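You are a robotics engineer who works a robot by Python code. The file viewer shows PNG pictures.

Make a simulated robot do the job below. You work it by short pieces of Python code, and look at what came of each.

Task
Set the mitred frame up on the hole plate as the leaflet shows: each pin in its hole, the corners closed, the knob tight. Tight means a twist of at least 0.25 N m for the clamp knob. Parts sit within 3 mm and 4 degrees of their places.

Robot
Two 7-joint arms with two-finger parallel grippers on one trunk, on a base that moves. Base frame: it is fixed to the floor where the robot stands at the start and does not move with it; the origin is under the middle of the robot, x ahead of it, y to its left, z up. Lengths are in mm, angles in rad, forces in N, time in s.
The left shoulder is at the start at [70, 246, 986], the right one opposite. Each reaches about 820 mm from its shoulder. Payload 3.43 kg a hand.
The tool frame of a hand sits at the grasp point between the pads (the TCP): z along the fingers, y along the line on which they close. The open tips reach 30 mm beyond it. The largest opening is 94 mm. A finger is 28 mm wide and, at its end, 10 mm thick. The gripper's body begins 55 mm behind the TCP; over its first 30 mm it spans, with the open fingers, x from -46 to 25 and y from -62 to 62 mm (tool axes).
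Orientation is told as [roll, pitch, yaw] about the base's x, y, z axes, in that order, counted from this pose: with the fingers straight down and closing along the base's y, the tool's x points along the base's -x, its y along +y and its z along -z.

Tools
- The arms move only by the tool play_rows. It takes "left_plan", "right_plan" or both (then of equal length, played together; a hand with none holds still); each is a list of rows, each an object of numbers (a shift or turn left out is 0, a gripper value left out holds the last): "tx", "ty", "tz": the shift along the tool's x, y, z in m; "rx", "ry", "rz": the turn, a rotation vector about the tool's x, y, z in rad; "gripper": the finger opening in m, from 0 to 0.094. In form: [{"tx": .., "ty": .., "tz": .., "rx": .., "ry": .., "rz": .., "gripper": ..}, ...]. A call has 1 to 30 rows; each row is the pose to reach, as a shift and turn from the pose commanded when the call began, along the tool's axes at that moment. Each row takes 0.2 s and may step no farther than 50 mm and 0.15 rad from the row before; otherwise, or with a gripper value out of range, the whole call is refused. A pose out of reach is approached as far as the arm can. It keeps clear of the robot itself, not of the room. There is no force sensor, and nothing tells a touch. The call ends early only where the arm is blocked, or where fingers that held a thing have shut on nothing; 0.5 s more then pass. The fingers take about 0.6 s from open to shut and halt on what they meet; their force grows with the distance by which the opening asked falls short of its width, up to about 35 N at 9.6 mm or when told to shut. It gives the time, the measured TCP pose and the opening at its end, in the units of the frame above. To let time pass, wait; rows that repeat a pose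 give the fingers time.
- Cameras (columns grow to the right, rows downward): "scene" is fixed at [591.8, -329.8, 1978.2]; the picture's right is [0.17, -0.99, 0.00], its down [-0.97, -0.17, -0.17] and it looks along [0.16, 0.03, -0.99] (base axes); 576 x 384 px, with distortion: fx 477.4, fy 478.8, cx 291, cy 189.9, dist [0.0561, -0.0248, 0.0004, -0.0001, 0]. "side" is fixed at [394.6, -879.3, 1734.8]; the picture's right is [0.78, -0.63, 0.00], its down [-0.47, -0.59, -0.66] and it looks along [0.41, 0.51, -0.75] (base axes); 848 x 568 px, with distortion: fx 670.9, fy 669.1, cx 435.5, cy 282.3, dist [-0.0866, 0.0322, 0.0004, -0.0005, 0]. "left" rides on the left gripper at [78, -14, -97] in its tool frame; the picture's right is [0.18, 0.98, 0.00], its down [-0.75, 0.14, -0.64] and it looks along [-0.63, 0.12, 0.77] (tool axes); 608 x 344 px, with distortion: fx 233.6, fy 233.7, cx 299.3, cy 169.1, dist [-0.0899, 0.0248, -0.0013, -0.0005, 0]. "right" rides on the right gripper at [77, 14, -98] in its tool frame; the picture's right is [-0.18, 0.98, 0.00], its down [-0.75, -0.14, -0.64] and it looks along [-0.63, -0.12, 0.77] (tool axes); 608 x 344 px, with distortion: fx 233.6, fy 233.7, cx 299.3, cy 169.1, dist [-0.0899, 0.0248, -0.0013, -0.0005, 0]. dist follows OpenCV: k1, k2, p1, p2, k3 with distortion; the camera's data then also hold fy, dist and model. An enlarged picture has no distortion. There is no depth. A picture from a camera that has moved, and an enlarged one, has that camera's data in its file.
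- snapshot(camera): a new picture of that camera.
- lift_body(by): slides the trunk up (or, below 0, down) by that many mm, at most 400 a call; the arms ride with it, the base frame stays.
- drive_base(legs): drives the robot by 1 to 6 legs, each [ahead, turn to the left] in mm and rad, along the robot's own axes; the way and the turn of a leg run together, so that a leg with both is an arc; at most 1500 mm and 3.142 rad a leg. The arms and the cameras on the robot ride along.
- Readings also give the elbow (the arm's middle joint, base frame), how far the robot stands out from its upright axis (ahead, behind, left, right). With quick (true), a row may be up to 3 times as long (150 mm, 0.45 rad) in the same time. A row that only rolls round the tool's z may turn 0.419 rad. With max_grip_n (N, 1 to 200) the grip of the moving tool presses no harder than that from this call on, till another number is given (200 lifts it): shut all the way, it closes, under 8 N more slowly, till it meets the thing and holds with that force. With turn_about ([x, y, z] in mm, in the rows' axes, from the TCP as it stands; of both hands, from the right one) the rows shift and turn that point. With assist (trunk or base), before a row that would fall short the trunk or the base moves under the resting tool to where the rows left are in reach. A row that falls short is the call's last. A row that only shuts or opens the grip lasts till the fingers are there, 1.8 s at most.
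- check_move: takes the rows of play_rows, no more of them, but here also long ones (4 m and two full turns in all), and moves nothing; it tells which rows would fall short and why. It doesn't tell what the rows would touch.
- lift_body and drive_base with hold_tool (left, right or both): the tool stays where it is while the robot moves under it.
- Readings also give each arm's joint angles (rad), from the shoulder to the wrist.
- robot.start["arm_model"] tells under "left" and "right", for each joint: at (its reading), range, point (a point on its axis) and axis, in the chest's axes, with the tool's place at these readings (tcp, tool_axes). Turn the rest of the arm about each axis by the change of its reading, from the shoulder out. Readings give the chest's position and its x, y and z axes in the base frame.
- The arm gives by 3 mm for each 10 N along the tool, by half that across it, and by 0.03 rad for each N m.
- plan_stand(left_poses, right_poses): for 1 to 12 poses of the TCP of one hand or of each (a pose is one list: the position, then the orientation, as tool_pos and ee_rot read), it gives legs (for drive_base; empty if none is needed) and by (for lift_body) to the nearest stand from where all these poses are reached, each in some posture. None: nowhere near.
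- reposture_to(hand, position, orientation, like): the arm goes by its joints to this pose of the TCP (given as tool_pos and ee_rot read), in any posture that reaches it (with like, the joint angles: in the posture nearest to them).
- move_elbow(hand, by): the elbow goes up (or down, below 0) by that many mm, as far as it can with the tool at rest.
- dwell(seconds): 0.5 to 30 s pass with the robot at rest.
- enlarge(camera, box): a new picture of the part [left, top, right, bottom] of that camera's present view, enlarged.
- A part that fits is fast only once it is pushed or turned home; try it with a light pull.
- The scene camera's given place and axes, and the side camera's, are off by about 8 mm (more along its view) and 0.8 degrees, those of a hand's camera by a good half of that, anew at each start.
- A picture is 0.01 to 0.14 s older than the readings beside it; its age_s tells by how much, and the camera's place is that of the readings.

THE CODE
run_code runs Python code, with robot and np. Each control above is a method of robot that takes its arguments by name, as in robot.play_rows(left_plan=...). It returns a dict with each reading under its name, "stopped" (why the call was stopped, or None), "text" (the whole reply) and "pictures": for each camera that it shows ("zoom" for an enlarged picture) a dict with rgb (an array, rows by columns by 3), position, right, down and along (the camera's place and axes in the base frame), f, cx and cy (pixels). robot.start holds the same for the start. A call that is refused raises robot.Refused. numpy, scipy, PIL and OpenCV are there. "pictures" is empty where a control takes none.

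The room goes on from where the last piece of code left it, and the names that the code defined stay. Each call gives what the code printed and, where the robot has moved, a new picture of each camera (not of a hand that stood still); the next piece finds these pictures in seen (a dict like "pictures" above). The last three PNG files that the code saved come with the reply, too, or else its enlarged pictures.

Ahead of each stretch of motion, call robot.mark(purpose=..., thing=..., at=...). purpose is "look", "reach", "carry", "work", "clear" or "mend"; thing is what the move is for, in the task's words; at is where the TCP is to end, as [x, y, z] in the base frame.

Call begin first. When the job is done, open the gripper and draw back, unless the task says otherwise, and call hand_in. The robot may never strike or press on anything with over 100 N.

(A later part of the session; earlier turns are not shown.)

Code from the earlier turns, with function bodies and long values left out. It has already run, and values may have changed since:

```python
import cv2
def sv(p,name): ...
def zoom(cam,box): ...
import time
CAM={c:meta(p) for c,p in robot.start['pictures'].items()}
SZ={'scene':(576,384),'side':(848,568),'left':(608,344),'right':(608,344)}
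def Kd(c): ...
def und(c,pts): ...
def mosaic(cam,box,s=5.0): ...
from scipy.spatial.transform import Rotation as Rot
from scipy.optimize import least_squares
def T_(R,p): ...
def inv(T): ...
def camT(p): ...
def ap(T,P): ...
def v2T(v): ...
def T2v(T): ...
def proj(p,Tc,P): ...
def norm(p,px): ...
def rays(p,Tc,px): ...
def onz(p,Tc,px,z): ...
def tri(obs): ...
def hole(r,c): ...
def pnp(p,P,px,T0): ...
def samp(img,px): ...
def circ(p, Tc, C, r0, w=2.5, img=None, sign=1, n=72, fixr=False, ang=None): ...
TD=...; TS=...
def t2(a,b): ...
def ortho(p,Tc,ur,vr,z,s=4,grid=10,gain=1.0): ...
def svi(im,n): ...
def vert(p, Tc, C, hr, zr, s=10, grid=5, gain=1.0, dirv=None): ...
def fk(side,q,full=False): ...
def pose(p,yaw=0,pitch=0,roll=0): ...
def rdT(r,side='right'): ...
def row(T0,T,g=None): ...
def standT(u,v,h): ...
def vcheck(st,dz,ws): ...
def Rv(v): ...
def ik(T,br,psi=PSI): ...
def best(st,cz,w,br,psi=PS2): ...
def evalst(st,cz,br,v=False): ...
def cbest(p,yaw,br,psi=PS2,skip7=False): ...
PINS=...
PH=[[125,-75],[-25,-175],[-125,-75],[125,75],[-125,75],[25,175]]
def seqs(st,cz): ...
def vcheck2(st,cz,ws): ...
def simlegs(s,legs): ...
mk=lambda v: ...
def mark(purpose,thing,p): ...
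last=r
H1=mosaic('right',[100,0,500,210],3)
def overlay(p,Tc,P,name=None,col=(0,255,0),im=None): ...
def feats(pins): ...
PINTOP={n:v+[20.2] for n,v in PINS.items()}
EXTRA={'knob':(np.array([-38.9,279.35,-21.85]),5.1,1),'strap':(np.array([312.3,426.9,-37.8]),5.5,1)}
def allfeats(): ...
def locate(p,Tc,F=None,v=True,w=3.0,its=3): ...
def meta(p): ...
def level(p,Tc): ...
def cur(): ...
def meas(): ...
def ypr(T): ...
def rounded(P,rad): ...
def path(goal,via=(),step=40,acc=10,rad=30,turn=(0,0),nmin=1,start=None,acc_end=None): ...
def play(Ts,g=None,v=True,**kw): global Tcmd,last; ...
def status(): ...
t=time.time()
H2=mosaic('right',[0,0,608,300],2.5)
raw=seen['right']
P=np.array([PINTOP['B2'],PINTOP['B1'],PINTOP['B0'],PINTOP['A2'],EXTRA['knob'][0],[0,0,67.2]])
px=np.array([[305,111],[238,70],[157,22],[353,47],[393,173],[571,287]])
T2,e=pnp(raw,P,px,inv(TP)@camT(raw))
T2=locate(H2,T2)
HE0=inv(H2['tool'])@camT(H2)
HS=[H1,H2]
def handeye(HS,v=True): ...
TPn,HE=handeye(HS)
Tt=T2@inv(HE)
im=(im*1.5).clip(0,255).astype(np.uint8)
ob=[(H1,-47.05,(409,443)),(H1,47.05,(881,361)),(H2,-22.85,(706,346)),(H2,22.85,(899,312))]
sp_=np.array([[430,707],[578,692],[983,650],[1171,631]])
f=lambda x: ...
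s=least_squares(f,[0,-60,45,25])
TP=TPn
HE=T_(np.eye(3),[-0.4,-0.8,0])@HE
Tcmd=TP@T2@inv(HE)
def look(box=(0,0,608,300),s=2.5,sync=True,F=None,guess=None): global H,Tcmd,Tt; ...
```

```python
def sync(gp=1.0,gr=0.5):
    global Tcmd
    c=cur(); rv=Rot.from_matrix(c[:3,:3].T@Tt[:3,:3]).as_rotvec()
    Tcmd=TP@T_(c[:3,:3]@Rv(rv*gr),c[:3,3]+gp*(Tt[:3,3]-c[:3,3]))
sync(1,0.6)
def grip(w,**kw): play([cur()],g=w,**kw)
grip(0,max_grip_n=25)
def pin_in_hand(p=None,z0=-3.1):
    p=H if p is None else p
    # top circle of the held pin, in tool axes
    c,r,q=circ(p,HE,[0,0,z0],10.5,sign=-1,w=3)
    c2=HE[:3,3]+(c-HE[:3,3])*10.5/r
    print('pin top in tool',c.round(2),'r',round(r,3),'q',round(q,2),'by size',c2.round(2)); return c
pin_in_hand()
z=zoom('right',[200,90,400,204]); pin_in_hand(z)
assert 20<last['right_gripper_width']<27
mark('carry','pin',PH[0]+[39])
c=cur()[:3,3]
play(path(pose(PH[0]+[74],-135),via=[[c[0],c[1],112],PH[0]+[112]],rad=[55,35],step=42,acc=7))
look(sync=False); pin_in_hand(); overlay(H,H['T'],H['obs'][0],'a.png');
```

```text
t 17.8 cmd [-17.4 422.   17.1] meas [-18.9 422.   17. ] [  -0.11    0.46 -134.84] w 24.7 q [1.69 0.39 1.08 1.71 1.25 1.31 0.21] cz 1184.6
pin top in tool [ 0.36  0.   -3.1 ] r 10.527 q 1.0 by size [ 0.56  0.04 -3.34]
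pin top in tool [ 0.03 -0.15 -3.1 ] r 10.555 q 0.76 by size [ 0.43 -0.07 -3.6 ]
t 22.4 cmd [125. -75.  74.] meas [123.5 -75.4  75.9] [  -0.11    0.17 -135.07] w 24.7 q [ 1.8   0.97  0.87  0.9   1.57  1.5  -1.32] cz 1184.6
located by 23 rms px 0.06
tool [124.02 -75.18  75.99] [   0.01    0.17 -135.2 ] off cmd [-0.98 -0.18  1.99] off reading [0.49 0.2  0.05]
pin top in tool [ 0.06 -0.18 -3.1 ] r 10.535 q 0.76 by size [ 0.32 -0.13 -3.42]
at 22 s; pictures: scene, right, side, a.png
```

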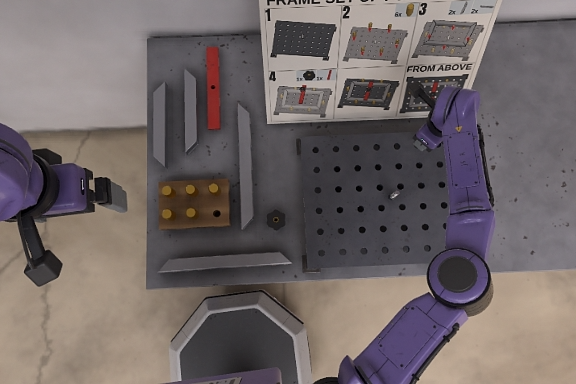

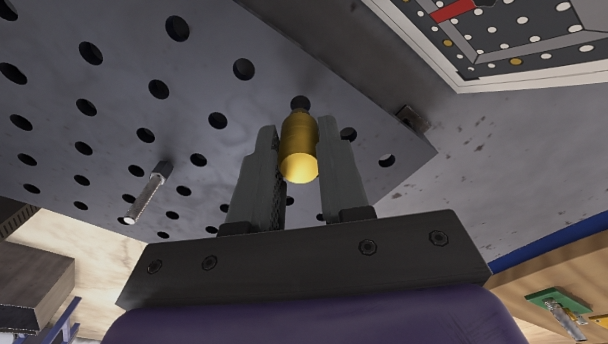

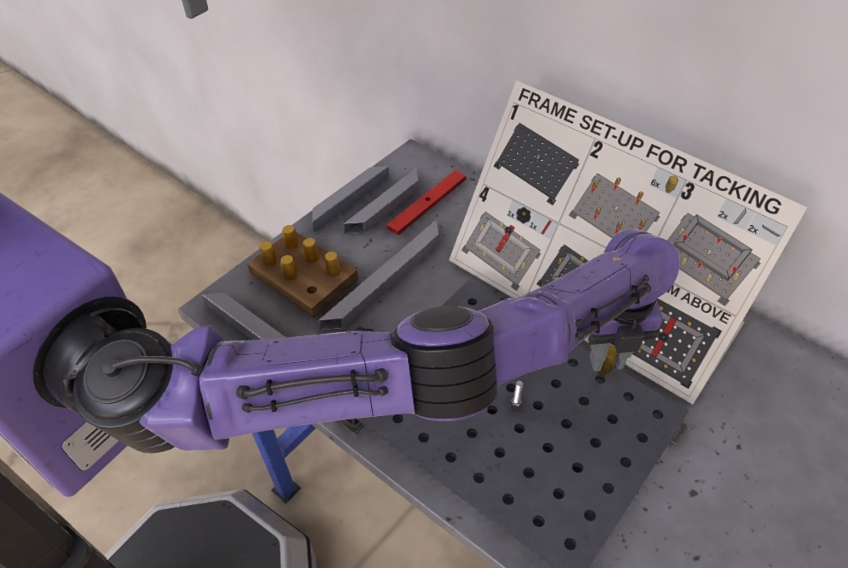

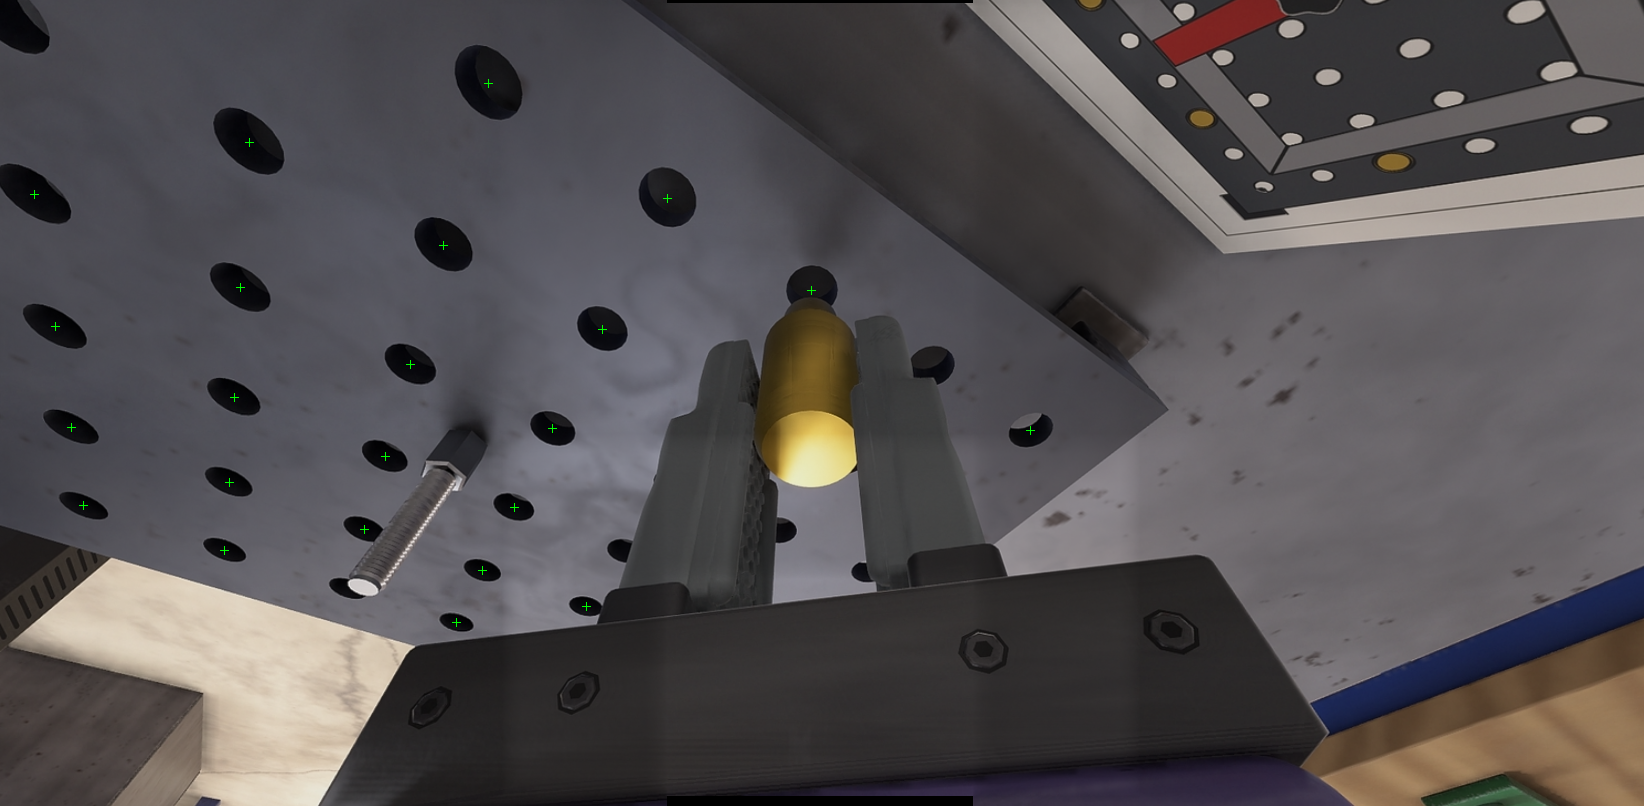

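```python
def zat(cam,P,s=6):
    Tc={'side':TD,'scene':TS}[cam]; x,y=proj(CAM[cam],Tc,np.array(P,float)); W,Hh=SZ[cam]; w,h=W/s/2,Hh/s/2
    x=np.clip(x,w,W-w); y=np.clip(y,h,Hh-h)
    z=zoom(cam,[x-w,y-h,x+w,y+h]); z['T']=Tc; return z
def ring(c,r,n=40): a=np.linspace(0,2*np.pi,n); return np.array(c)+np.c_[r*np.cos(a),r*np.sin(a),0*a]
def lines(p,Tc,Ls,im=None,col=(0,255,0),up=1):
    im=cv2.resize(p['rgb'],None,fx=up,fy=up,interpolation=cv2.INTER_CUBIC) if im is None else im
    for L in Ls: cv2.polylines(im,[np.round(((proj(p,Tc,np.array(L,float))+.5)*up-.5)*16).astype(np.int32)],False,col,1,cv2.LINE_AA,4)
    return im
z=zat('side',[125,-75,40])
Ls=[ring([.3,-.1,39],12.5),ring([.3,-.1,57],7.5)]+[[[-14,y,0],[-14,y,30],[14,y,30],[14,y,0]] for y in(-22.5,-12.5,12.5,22.5)]
im=lines(z,inv(Tt)@TD,Ls,up=2); svi(np.hstack([cv2.resize(z['rgb'],None,fx=2,fy=2,interpolation=cv2.INTER_CUBIC)[200:900,500:1200],im[200:900,500:1200]]),'a.png')
z2=zoom('right',[250,90,352,147]); svi(lines(z2,HE,Ls,up=2),'b.png')
```

```text
at 22 s; pictures: a.png, b.png
```

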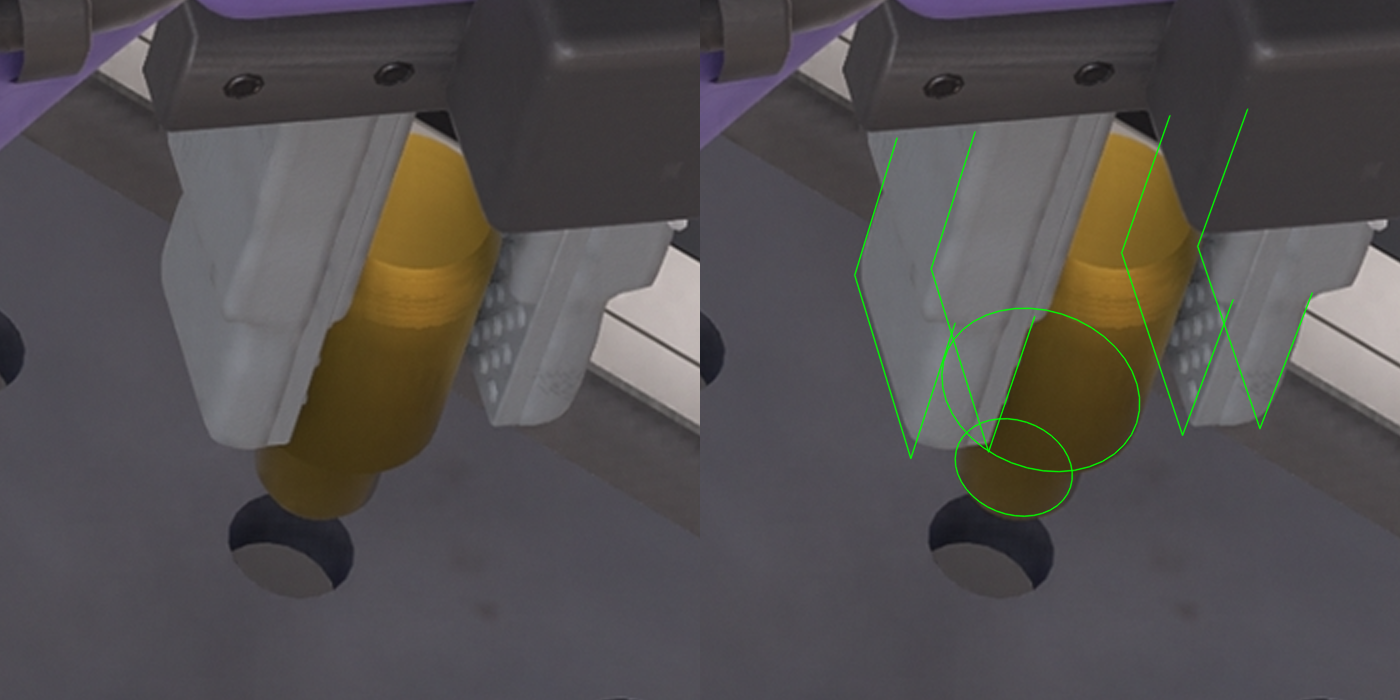

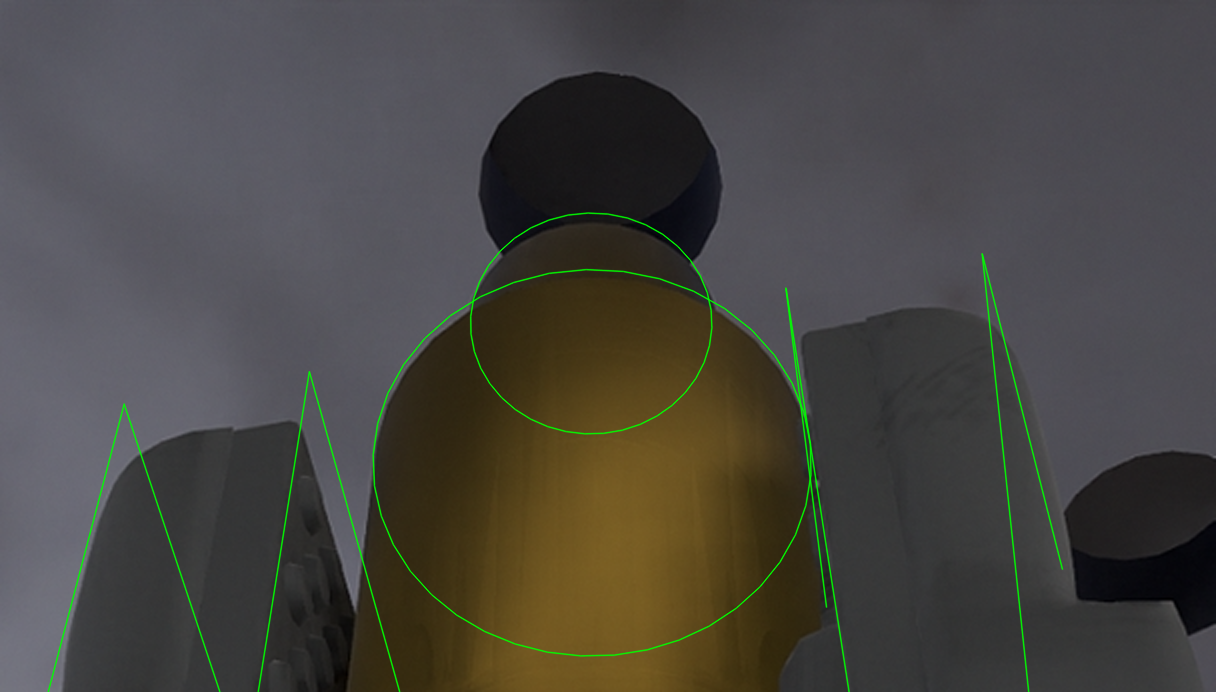

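```python
sync(1,0.5)
play(path(pose(PH[0]+[37.2],-135),via=[PH[0]+[68]],rad=4,step=7,acc=3))
look(sync=False); pin_in_hand(); overlay(H,H['T'],H['obs'][0],'a.png');
```

```text
t 24.3 cmd [125.  -75.   37.2] meas [124.3 -74.6  37.7] [   0.      0.29 -135.19] w 24.7 q [ 1.68  0.94  0.9   0.84  1.62  1.42 -1.32] cz 1185.7
located by 16 rms px 0.06
tool [124.85 -74.86  38.95] [   0.05    0.27 -135.27] off cmd [-0.15  0.14  1.75] off reading [ 0.56 -0.23  1.21]
pin top in tool [ 0.06 -0.19 -3.1 ] r 10.534 q 0.76 by size [ 0.31 -0.15 -3.41]
at 24 s; pictures: scene, right, side, a.png
```

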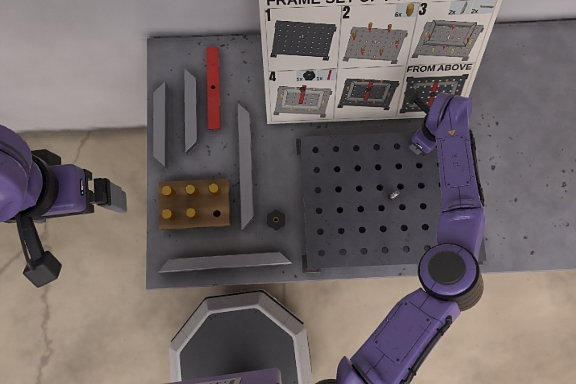

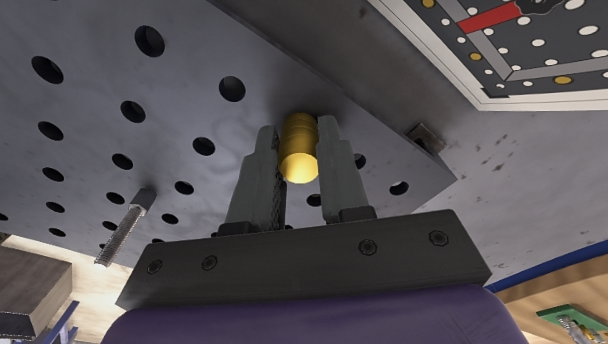

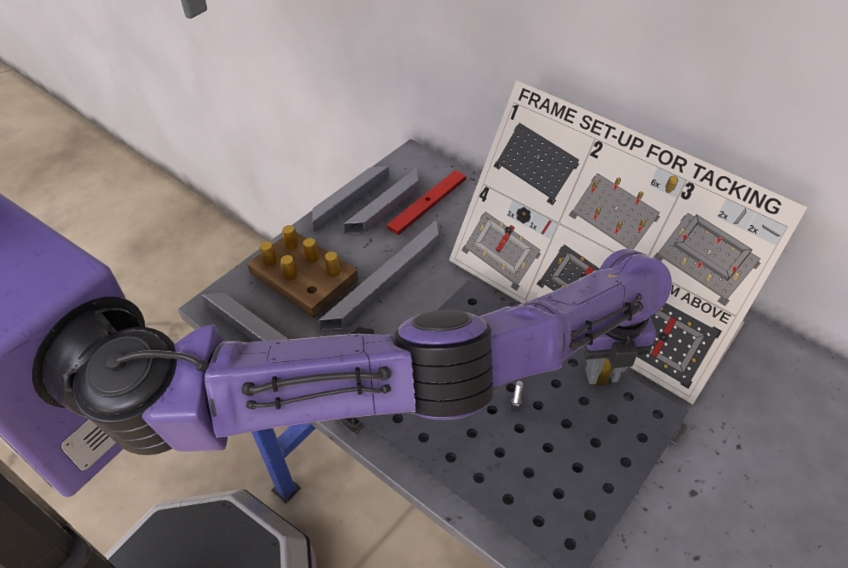

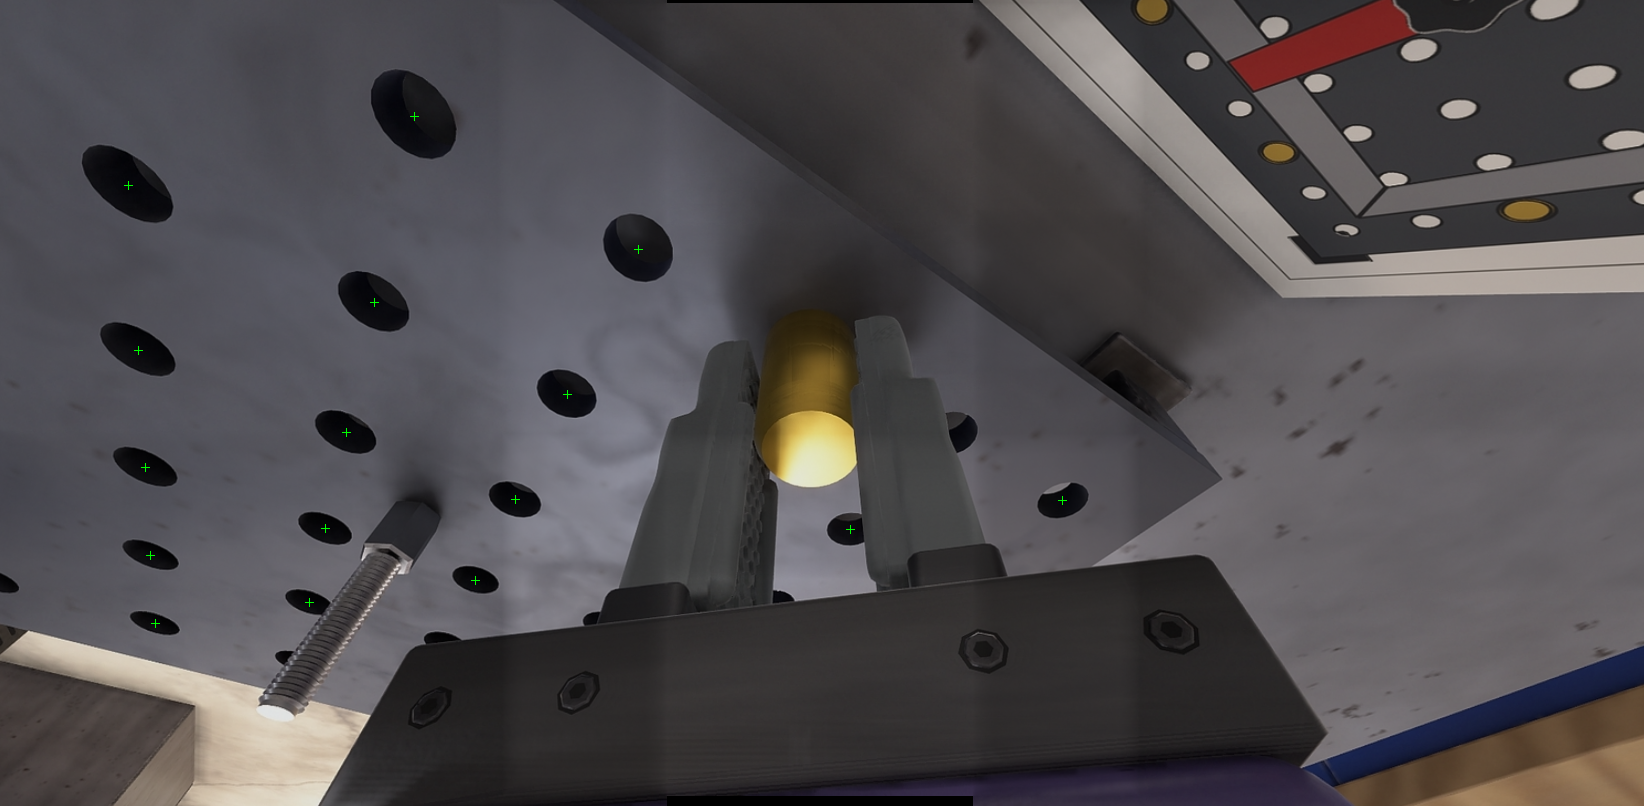

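```python
def tricirc(C,r0,sg,w=2.5):
    a=zat('scene',C); b=zat('side',C); ca=circ(a,TS,C,r0,w=w,sign=sg); cb=circ(b,TD,C,r0,w=w,sign=sg)
    return tri([(a,TS,proj(a,TS,ca[0])),(b,TD,proj(b,TD,cb[0]))]),ca,cb
o=tricirc(PINS['B2']+[-22],8.2,1); print(o); RB=(o[1][1]+o[2][1])/2
def moved(n,h):
    PINTOP[n]=h+[42.1]; EXTRA['h'+n]=(np.array(PINS[n]+[-21.9]),RB,1)
moved('B2',PH[0])
def to_pin(n,opening=44):
    c=cur()[:3,3]
    mark('clear','pin',[c[0],c[1],90]); grip(opening,v=False)
    mark('reach','pin',PINS[n]+[17])
    play(path(pose(PINS[n]+[66],-135),via=[[c[0],c[1],125],PINS[n]+[115]],rad=[45,45],step=45,acc=10))
    look(sync=False)
to_pin('A2')
```

```text
((array([-17.235, 422.171, -21.791]), np.float64(0.08216645384881503)), (array([-17.138, 422.156, -22.   ]), np.float64(8.937851255532468), np.float64(1.0)), (array([-17.198, 422.366, -22.   ]), np.float64(8.941965294000502), np.float64(1.0)))
t 29.1 cmd [ 37.8 422.7  66. ] meas [ 38.1 423.9  64.9] [   0.      0.29 -135.19] w 43.5 q [ 1.76  0.35  1.1   1.53  1.38  1.4  -0.  ] cz 1185.6
located by 20 rms px 0.08
tool [ 38.58 422.92  65.2 ] [   0.07    0.24 -135.25] off cmd [ 0.78  0.25 -0.8 ] off reading [ 0.49 -0.94  0.26]
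at 29 s; pictures: scene, right, side, 148_zoom.png, 149_zoom.png, 150_zoom.png
```

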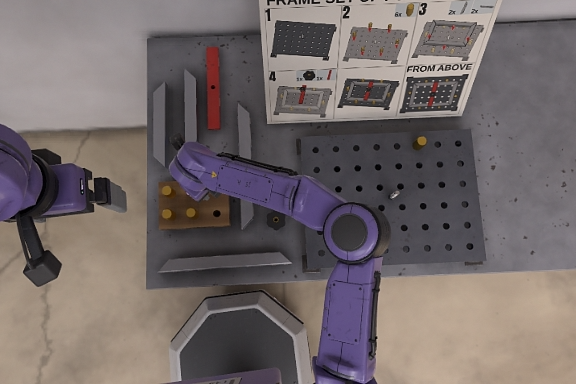

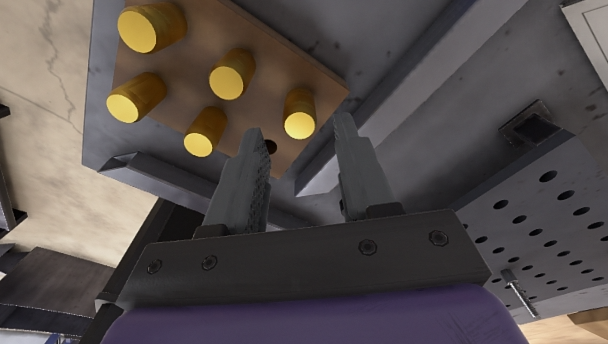

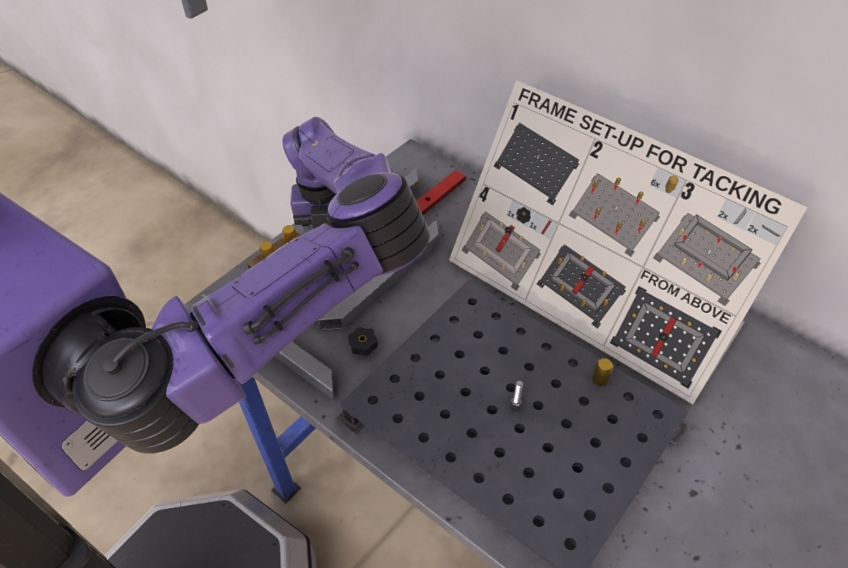

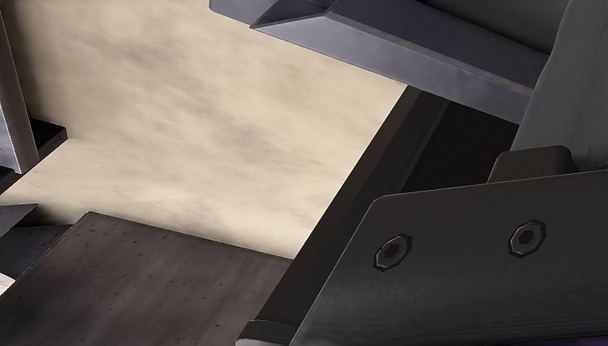

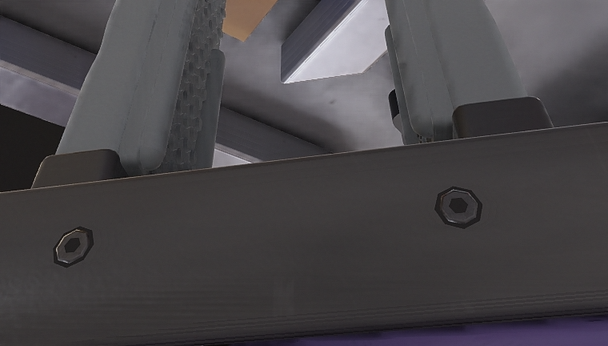

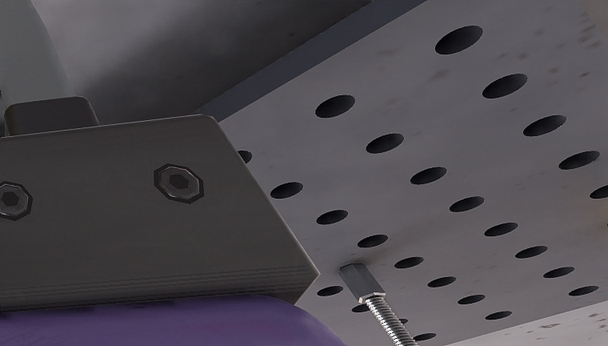

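```python
def small(name='a.png',s=0.4): svi(cv2.resize(overlay(H,H['T'],H['obs'][0]),None,fx=s,fy=s,interpolation=cv2.INTER_AREA),name)
BIAS=np.zeros(3)
def sync(gp=1.0,gr=0.5):
    global Tcmd,BIAS
    c=cur(); rv=Rot.from_matrix(c[:3,:3].T@Tt[:3,:3]).as_rotvec(); d=np.array(gp)*(Tt[:3,3]-c[:3,3]); BIAS=BIAS+d
    Tcmd=TP@T_(c[:3,:3]@Rv(rv*gr),c[:3,3]+d)
def setbias(b):
    global Tcmd,BIAS
    c=cur(); c[:3,3]+=np.array(b)-BIAS; BIAS=np.array(b,float); Tcmd=TP@c
sync(1,0.6); BIAS=np.zeros(3)
play(path(pose(PINS['A2']+[17],-135),step=20,acc=8))
def carry_pin(n,h,zc=118):
    grip(0,max_grip_n=25); assert 22<last['right_gripper_width']<27
    del PINTOP[n]
    mark('carry','pin',h+[39]); c=cur()[:3,3]
    play(path(pose(h+[68],-135),via=[[c[0],c[1],zc],h+[zc]],rad=[zc-57,zc-78],step=42,acc=7))
    look(sync=False); small(); return pin_in_hand()
def insert_pin(n,h,c):
    sync(1,0.5); o=pose([0,0,0],-135)[:3,:3]@np.array([c[0]-0.1,c[1]+0.18,0]); g=[h[0]-o[0],h[1]-o[1]]
    play(path(pose(g+[37.3],-135),via=[g+[62]],rad=3,step=7,acc=3))
    look(sync=False); c2=pin_in_hand(); small(); moved(n,h)
    return abs(Tt[2,3]-38.9)<1.5 and np.linalg.norm(c2-c)<1.5
c=carry_pin('A2',PH[1],145)
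assert np.hypot(c[0],c[1])<1.5 and np.linalg.norm(Tt[:3,3]-cur()[:3,3])<4
print(insert_pin('A2',PH[1],c))
```

```text
t 30.4 cmd [ 37.8 422.7  17. ] meas [ 36.8 423.2  17.2] [   0.34   -0.11 -134.79] w 43.5 q [1.67 0.31 1.07 1.48 1.35 1.33 0.02] cz 1185.6
t 31.6 cmd [ 37.8 422.7  17. ] meas [ 36.3 423.   16.9] [   0.34   -0.11 -134.79] w 24.4 q [1.67 0.31 1.07 1.48 1.35 1.32 0.02] cz 1185.6
t 37.0 cmd [ -25. -175.   68.] meas [ -24.8 -175.2   67.9] [   0.11   -0.11 -134.73] w 24.4 q [ 2.32  1.58  0.61  1.33  1.12  1.64 -1.44] cz 1184.0
located by 9 rms px 0.05
tool [ -24.99 -174.52   68.91] [   0.05   -0.2  -134.8 ] off cmd [0.01 0.48 0.91] off reading [-0.24  0.63  0.96]
pin top in tool [-0.77 -0.3  -3.1 ] r 10.581 q 0.74 by size [-0.17 -0.19 -3.83]
t 38.8 cmd [ -24.3 -174.5   37.3] meas [ -25.  -175.3   38.7] [   0.23   -0.11 -134.73] w 24.4 q [ 2.24  1.52  0.55  1.3   1.27  1.47 -1.39] cz 1184.1
located by 10 rms px 0.04
tool [ -24.8  -174.93   38.05] [   0.22   -0.2  -134.86] off cmd [-0.5  -0.46  0.75] off reading [ 0.2   0.38 -0.69]
pin top in tool [-0.77 -0.31 -3.1 ] r 10.583 q 0.75 by size [-0.15 -0.19 -3.85]
True
at 39 s; pictures: scene, right, side, a.png
```

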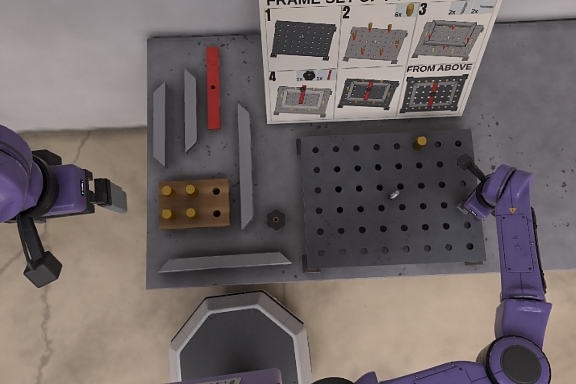

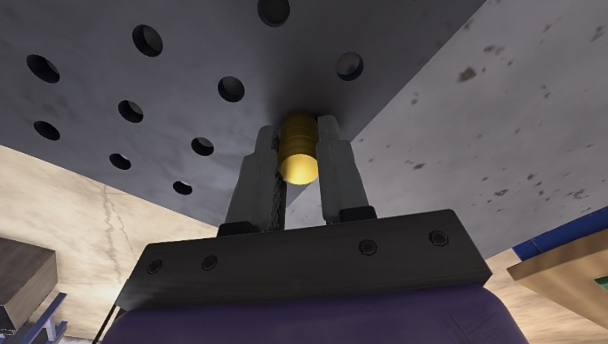

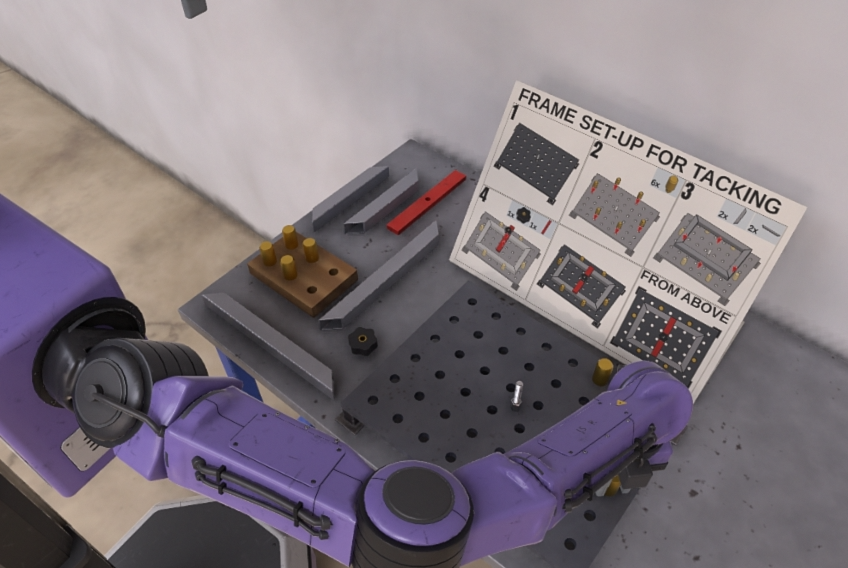

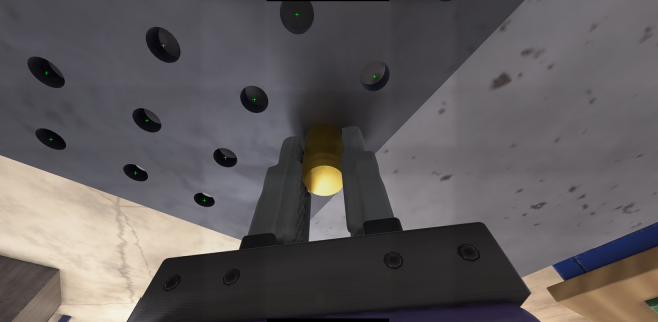

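```python
def pin_in_hand(p=None,z0=-3.3):
    p=H if p is None else p
    c,r,q=circ(p,HE,[0,0,z0],10.5,sign=-1,w=3); c2=HE[:3,3]+(c-HE[:3,3])*10.51/r
    print('pin top in tool',c2.round(2),'q',round(q,2)); return c2
def insert_pin(n,h,c):
    assert np.hypot(c[0],c[1])<2 and np.linalg.norm(Tt[:3,3]-cur()[:3,3])<4 and len(H['obs'][0])>=5
    sync(1,0.4); o=pose([0,0,0],-135)[:3,:3]@np.array([c[0]-0.15,c[1]+0.15,0]); g=[h[0]-o[0],h[1]-o[1]]
    play(path(pose(g+[40.5+c[2]],-135),via=[g+[62]],rad=3,step=7,acc=3))
    look(sync=False); c2=pin_in_hand(); small(); moved(n,h); top=ap(Tt,c2); print('pin top',top)
    assert abs(top[2]-42.1)<0.8
def fetch_pin(n,zc=120):
    c=cur()[:3,3]
    mark('clear','pin',[c[0],c[1],90]); grip(44,v=False)
    mark('reach','pin',PINS[n]+[17]); setbias([0,0,-0.3]); c=cur()[:3,3]
    play(path(pose(PINS[n]+[17],-135),via=[[c[0],c[1],zc],PINS[n]+[110]],rad=[zc-70,50],step=45,acc=10,acc_end=7))
    look(sync=False); print('pin before the grip',ap(inv(Tt),PINTOP[n])); small()
    assert np.linalg.norm(Tt[:3,3]-cur()[:3,3])<2
fetch_pin('B1'); c=carry_pin('B1',PH[2]); insert_pin('B1',PH[2],c)
```

```text
t 44.4 cmd [-17.6 477.1  17. ] meas [-17.8 476.9  18.2] [   0.11    0.   -134.9 ] w 43.6 q [1.69 0.2  1.08 1.57 1.34 1.3  0.23] cz 1186.0
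located by 9 rms px 0.08
tool [-17.32 477.08  18.03] [  -0.02    0.03 -134.87] off cmd [ 0.32 -0.05  1.03] off reading [ 0.46  0.14 -0.21]
pin before the grip [-0.19  -0.269 -2.171]
t 46.1 cmd [-17.6 477.1  17. ] meas [-17.8 476.9  18. ] [   0.11    0.   -134.9 ] w 24.7 q [1.69 0.2  1.08 1.56 1.34 1.3  0.23] cz 1186.0
t 50.9 cmd [-125.  -75.   68.] meas [-124.8  -74.3   67.9] [   0.     0.  -134.9] w 24.7 q [ 2.2   2.08  0.94  2.    0.62  1.99 -1.36] cz 1186.2
located by 6 rms px 0.04
tool [-124.36  -75.9    68.27] [  -0.12   -0.06 -134.87] off cmd [ 0.64 -0.9   0.27] off reading [ 0.47 -1.61  0.32]
pin top in tool [-0.46 -0.19 -2.14] q 0.72
t 52.6 cmd [-124.5  -74.6   38.4] meas [-124.6  -74.7   40. ] [   0.17    0.   -134.9 ] w 24.7 q [ 2.22  2.09  0.84  1.97  0.62  1.9  -1.32] cz 1186.0
located by 7 rms px 0.05
tool [-124.59  -74.44   39.79] [   0.09   -0.14 -134.93] off cmd [-0.04  0.16  1.44] off reading [ 0.04  0.3  -0.25]
pin top in tool [-0.44 -0.17 -2.17] q 0.75
pin top [-125.021  -74.625   41.958]
at 53 s; pictures: scene, right, side, a.png
```

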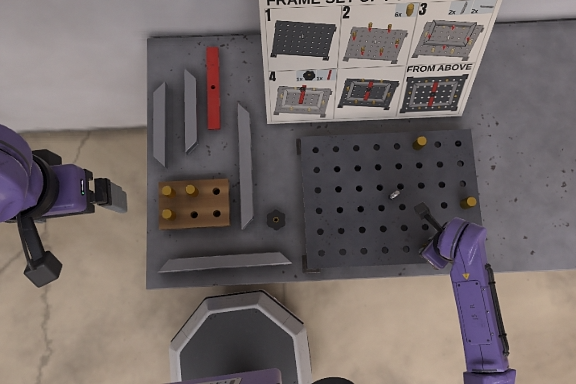

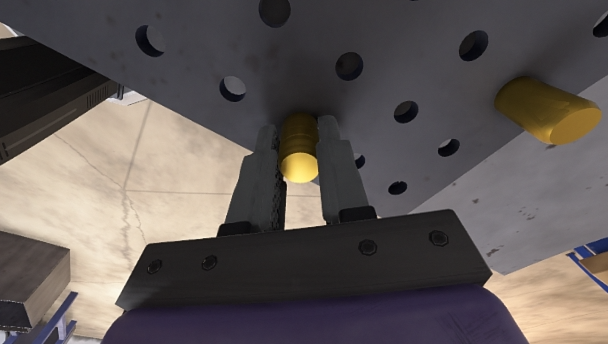

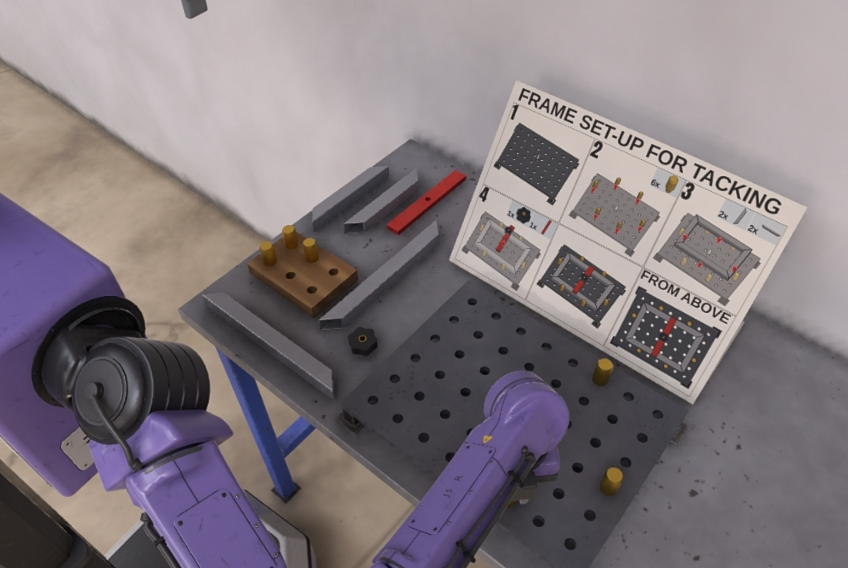

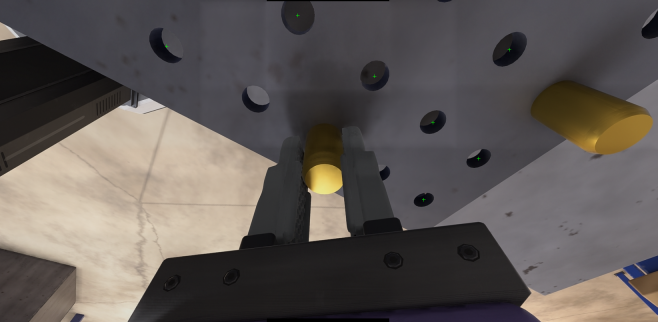

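```python
def chk(ws):
    rows=[]; y0=ypr(cur())[2]; y0=y0-360 if y0>20 else y0
    for p,y in ws:
        d=row(Tcmd,TP@pose(p,y)); d.update(rx=0.,ry=0.,rz=float(-np.radians(y-y0))); rows.append(d)
    t=robot.check_move(right_plan=rows)['text']; print(t[:300]); return t.startswith('every row')
assert chk([(PH[2]+[120],-135),(PINS['A1']+[110],-135),(PINS['A1']+[17],-135),(PINS['A1']+[118],-135),(PH[3]+[118],-135),(PH[3]+[38],-135)])
fetch_pin('A1'); c=carry_pin('A1',PH[3]); insert_pin('A1',PH[3],c)
chk([(PH[3]+[120],-135),(PINS['B0']+[110],-135),(PINS['B0']+[17],-135),(PINS['B0']+[118],-135),(PH[4]+[118],-135),(PH[4]+[38],-135),(PH[4]+[118],-135),(PINS['A0']+[110],-135),(PINS['A0']+[17],-135),(PH[5]+[118],-135),(PH[5]+[38],-135)])
```

```text
every row is in reach
t 58.1 cmd [ 37.3 477.6  17. ] meas [ 38.2 477.6  16. ] [   0.17   -0.06 -134.9 ] w 43.5 q [1.68 0.12 1.04 1.31 1.46 1.31 0.03] cz 1185.2
located by 9 rms px 0.08
tool [ 39.17 477.64  16.48] [   0.06   -0.11 -134.89] off cmd [ 1.85  0.07 -0.52] off reading [ 0.94 -0.    0.44]
pin before the grip [-1.364 -1.254 -3.714]
t 59.4 cmd [ 37.3 477.6  17. ] meas [ 39.  478.3  17.1] [   0.17   -0.06 -134.9 ] w 24.4 q [1.68 0.12 1.04 1.31 1.46 1.31 0.03] cz 1185.2
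t 63.7 cmd [125.  75.  68.] meas [126.7  75.1  67.5] [   0.17   -0.06 -134.9 ] w 24.4 q [ 1.88  0.89  0.85  1.27  1.52  1.4  -0.86] cz 1185.2
located by 16 rms px 0.07
tool [126.15  75.03  68.5 ] [   0.05   -0.14 -134.89] off cmd [1.15 0.03 0.5 ] off reading [-0.58 -0.1   0.96]
pin top in tool [-1.65 -0.21 -2.48] q 0.75
t 65.4 cmd [126.3  76.2  38. ] meas [126.3  75.2  39.1] [   0.17   -0.06 -134.9 ] w 24.4 q [ 1.8   0.87  0.86  1.24  1.53  1.34 -0.85] cz 1185.2
located by 13 rms px 0.06
tool [126.45  75.71  39.33] [   0.09   -0.13 -134.95] off cmd [ 0.13 -0.52  1.31] off reading [0.11 0.5  0.19]
pin top in tool [-1.66 -0.23 -2.46] q 0.75
pin top [125.111  74.7    41.792]
every row is in reach
at 65 s; pictures: scene, right, side, a.png
```

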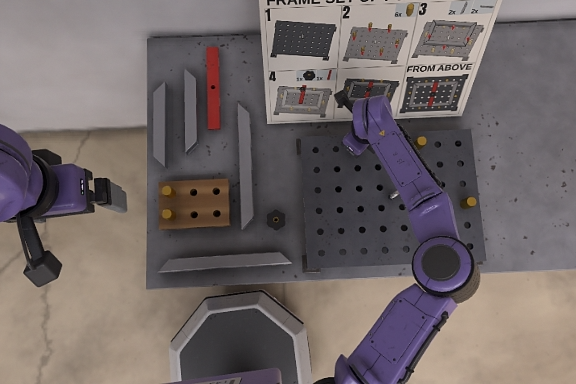

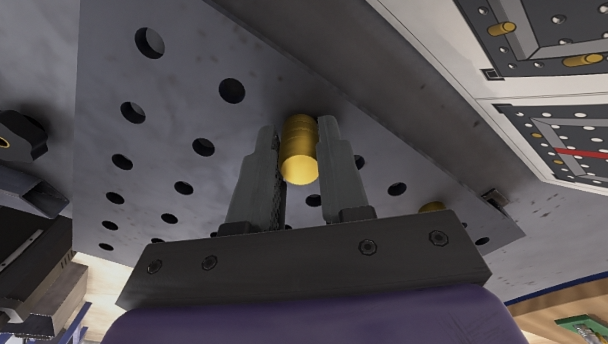

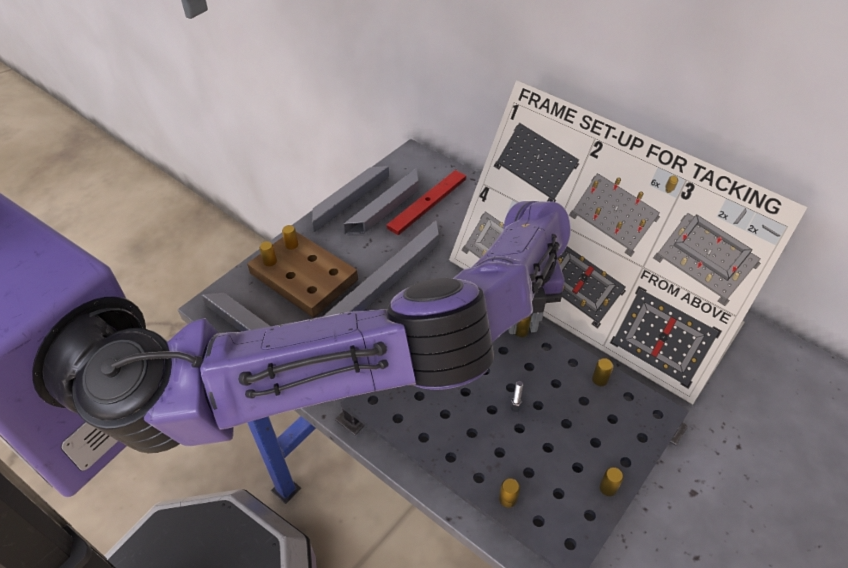

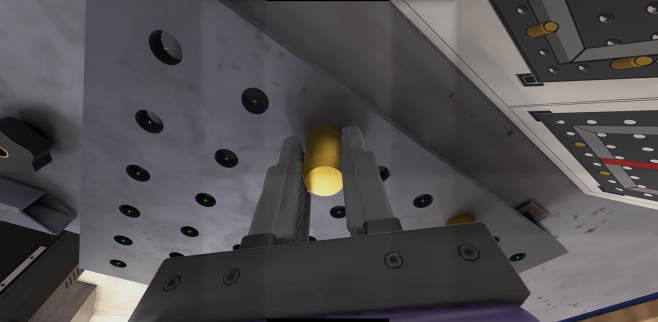

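```python
print(BIAS); BB=np.array([1.3,0,-0.3])
def fetch_pin(n,zc=120):
    global BB
    c=cur()[:3,3]
    mark('clear','pin',[c[0],c[1],90]); grip(44,v=False)
    mark('reach','pin',PINS[n]+[17]); setbias(0.5*(BB+BIAS)); c=cur()[:3,3]
    play(path(pose(PINS[n]+[17],-135),via=[[c[0],c[1],zc],PINS[n]+[110]],rad=[zc-70,50],step=45,acc=10,acc_end=7))
    look(sync=False); print('pin before the grip',ap(inv(Tt),PINTOP[n])); small()
    BB=BIAS+Tt[:3,3]-cur()[:3,3]
    assert np.linalg.norm(Tt[:3,3]-cur()[:3,3])<2
fetch_pin('B0'); c=carry_pin('B0',PH[4]); insert_pin('B0',PH[4],c)
chk([(PH[4]+[118],-135),(PINS['A0']+[110],-135),(PINS['A0']+[17],-135),(PH[5]+[118],-135),(PH[5]+[38],-135)])
```

```text
[1.149 0.026 0.202]
t 70.4 cmd [-18.1 532.   17. ] meas [-18.6 532.   17.5] [   0.11    0.11 -135.02] w 43.7 q [1.67 0.02 1.08 1.38 1.41 1.31 0.22] cz 1185.2
located by 6 rms px 0.05
tool [-17.05 532.4   17.13] [  -0.      0.11 -134.98] off cmd [1.03 0.35 0.13] off reading [ 1.52  0.35 -0.42]
pin before the grip [-0.965 -0.48  -3.074]
t 71.7 cmd [-18.1 532.   17. ] meas [-18.8 531.6  17.2] [   0.11    0.11 -135.02] w 24.5 q [1.67 0.02 1.08 1.39 1.41 1.31 0.22] cz 1185.2
t 76.1 cmd [-125.   75.   68.] meas [-125.5   73.7   68.3] [  -0.06    0.17 -134.96] w 24.5 q [ 2.34  1.96  0.65  2.33  0.6   1.98 -0.87] cz 1185.2
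located by 13 rms px 0.05
tool [-125.47   75.07   67.33] [  -0.02    0.08 -134.99] off cmd [-0.47  0.07 -0.67] off reading [ 0.07  1.37 -1.01]
pin top in tool [-2.45 -1.25 -0.59] q 0.44
Traceback (most recent call last):
  File "code33", line 12, in <module>
    fetch_pin('B0'); c=carry_pin('B0',PH[4]); insert_pin('B0',PH[4],c)
                                              ~~~~~~~~~~^^^^^^^^^^^^^^
  File "code31", line 7, in insert_pin
    assert np.hypot(c[0],c[1])<2 and np.linalg.norm(Tt[:3,3]-cur()[:3,3])<4 and len(H['obs'][0])>=5
           ^^^^^^^^^^^^^^^^^^^^^^^^^^^^^^^^^^^^^^^^^^^^^^^^^^^^^^^^^^^^^^^^^^^^^^^^^^^^^^^^^^^^^^^^
AssertionError
at 76 s; pictures: scene, right, side, a.png
```

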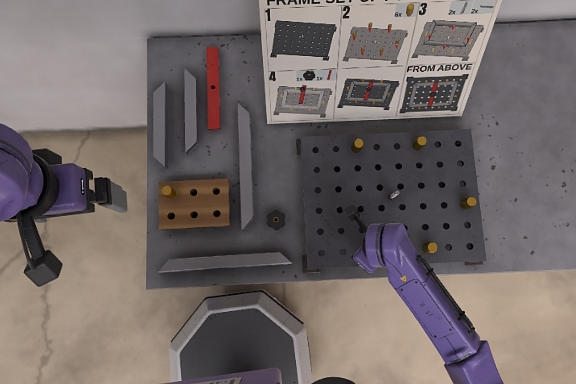

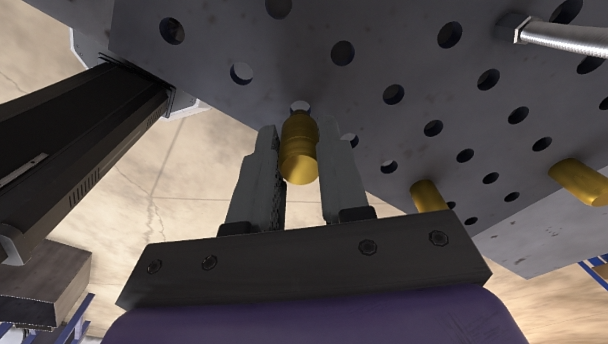

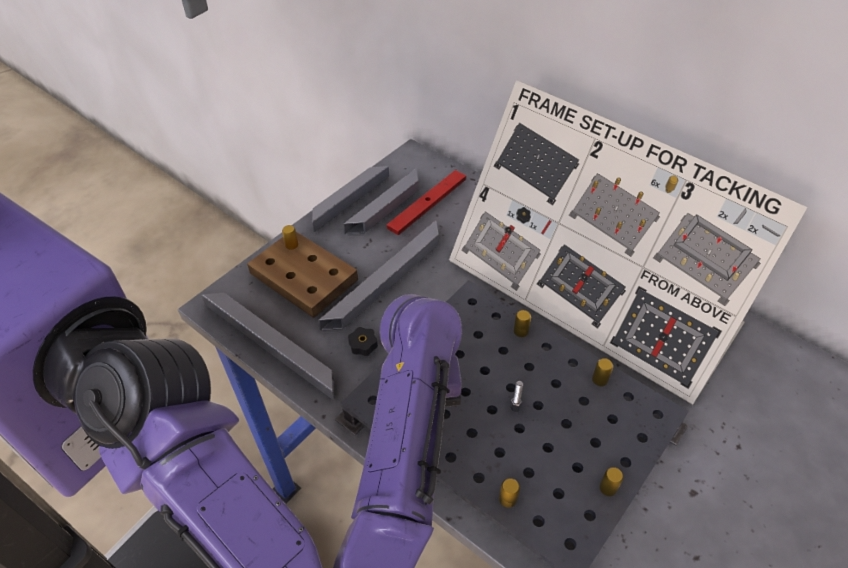

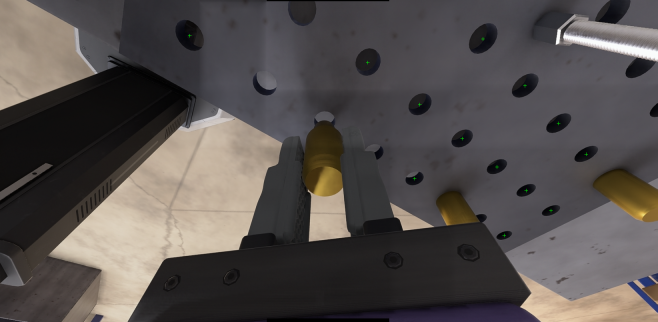

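```python
z2=zoom('right',[220,98,380,190]); c=np.array([-0.97,-0.15,-3.07]); z2['rgb']=(z2['rgb']*1.6).clip(0,255).astype(np.uint8)
svi(lines(z2,HE,[ring(c,10.5),ring(c+[0,0,42],12.5),ring(c+[0,0,59],7.5)],up=2)[:,350:850],'a.png')
```

```text
at 76 s; pictures: a.png
```

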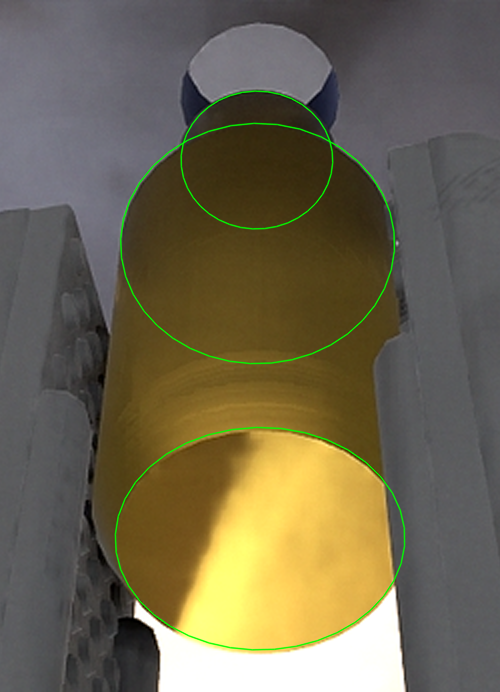

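```python
CPRE=np.array([-1.1,-0.15,-3.07])
def pin_in_hand(p=None):
    p=H if p is None else p
    c,r,q=circ(p,HE,CPRE,10.5,sign=-1,w=2); c2=HE[:3,3]+(c-HE[:3,3])*10.51/r
    print('pin top in tool',c2.round(2),'q',round(q,2)); return c2 if q>0.65 else CPRE.copy()
insert_pin('B0',PH[4],CPRE)
assert chk([(PH[4]+[118],-135),(PINS['A0']+[110],-135),(PINS['A0']+[17],-135),(PH[5]+[118],-135),(PH[5]+[38],-135)])
fetch_pin('A0'); CPRE=ap(inv(Tt),PINTOP['A0']); CPRE[1]=-0.15
c=carry_pin('A0',PH[5],108); insert_pin('A0',PH[5],c)
```

```text
t 77.9 cmd [-124.1   75.9   37.4] meas [-124.7   75.1   38.6] [   0.      0.06 -134.96] w 24.5 q [ 2.35  1.96  0.54  2.3   0.59  1.87 -0.81] cz 1185.3
located by 14 rms px 0.06
tool [-123.87   75.99   38.8 ] [   0.03    0.06 -135.04] off cmd [0.25 0.11 1.37] off reading [0.87 0.93 0.15]
pin top in tool [-4.67 -1.12  1.96] q 0.43
pin top [-124.758   75.317   41.864]
every row is in reach
t 82.8 cmd [ 36.9 532.5  17. ] meas [ 35.1 531.1  18.3] [   0.      0.06 -134.96] w 43.6 q [ 1.65 -0.05  1.04  1.13  1.51  1.34  0.01] cz 1187.0
located by 7 rms px 0.07
tool [ 37.25 531.86  17.34] [   0.03    0.08 -135.02] off cmd [ 0.38 -0.64  0.34] off reading [ 2.12  0.76 -1.  ]
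pin before the grip [ 0.186 -0.722 -2.861]
t 84.3 cmd [ 36.9 532.5  17. ] meas [ 35.3 531.2  18.1] [   0.      0.06 -134.96] w 24.6 q [ 1.64 -0.06  1.04  1.13  1.51  1.34  0.01] cz 1187.0
t 88.2 cmd [ 25. 175.  68.] meas [ 24.1 175.3  67.3] [   0.      0.06 -134.96] w 24.6 q [ 2.07  0.98  0.74  1.85  1.37  1.32 -0.36] cz 1187.0
located by 18 rms px 0.06
tool [ 24.92 174.8   67.44] [   0.03    0.03 -135.01] off cmd [-0.08 -0.2  -0.56] off reading [ 0.87 -0.54  0.09]
pin top in tool [-0.16 -0.22 -2.98] q 0.65
t 90.1 cmd [ 25.3 175.2  37.5] meas [ 24.2 174.   39.2] [   0.      0.06 -134.96] w 24.6 q [ 2.    0.96  0.74  1.82  1.36  1.24 -0.33] cz 1187.0
located by 16 rms px 0.06
tool [ 24.84 174.9   38.91] [   0.02    0.05 -135.02] off cmd [-0.42 -0.27  1.39] off reading [ 0.67  0.92 -0.33]
pin top in tool [-0.03 -0.22 -3.09] q 0.68
pin top [ 24.665 175.033  42.004]
at 90 s; pictures: scene, right, side, a.png
```

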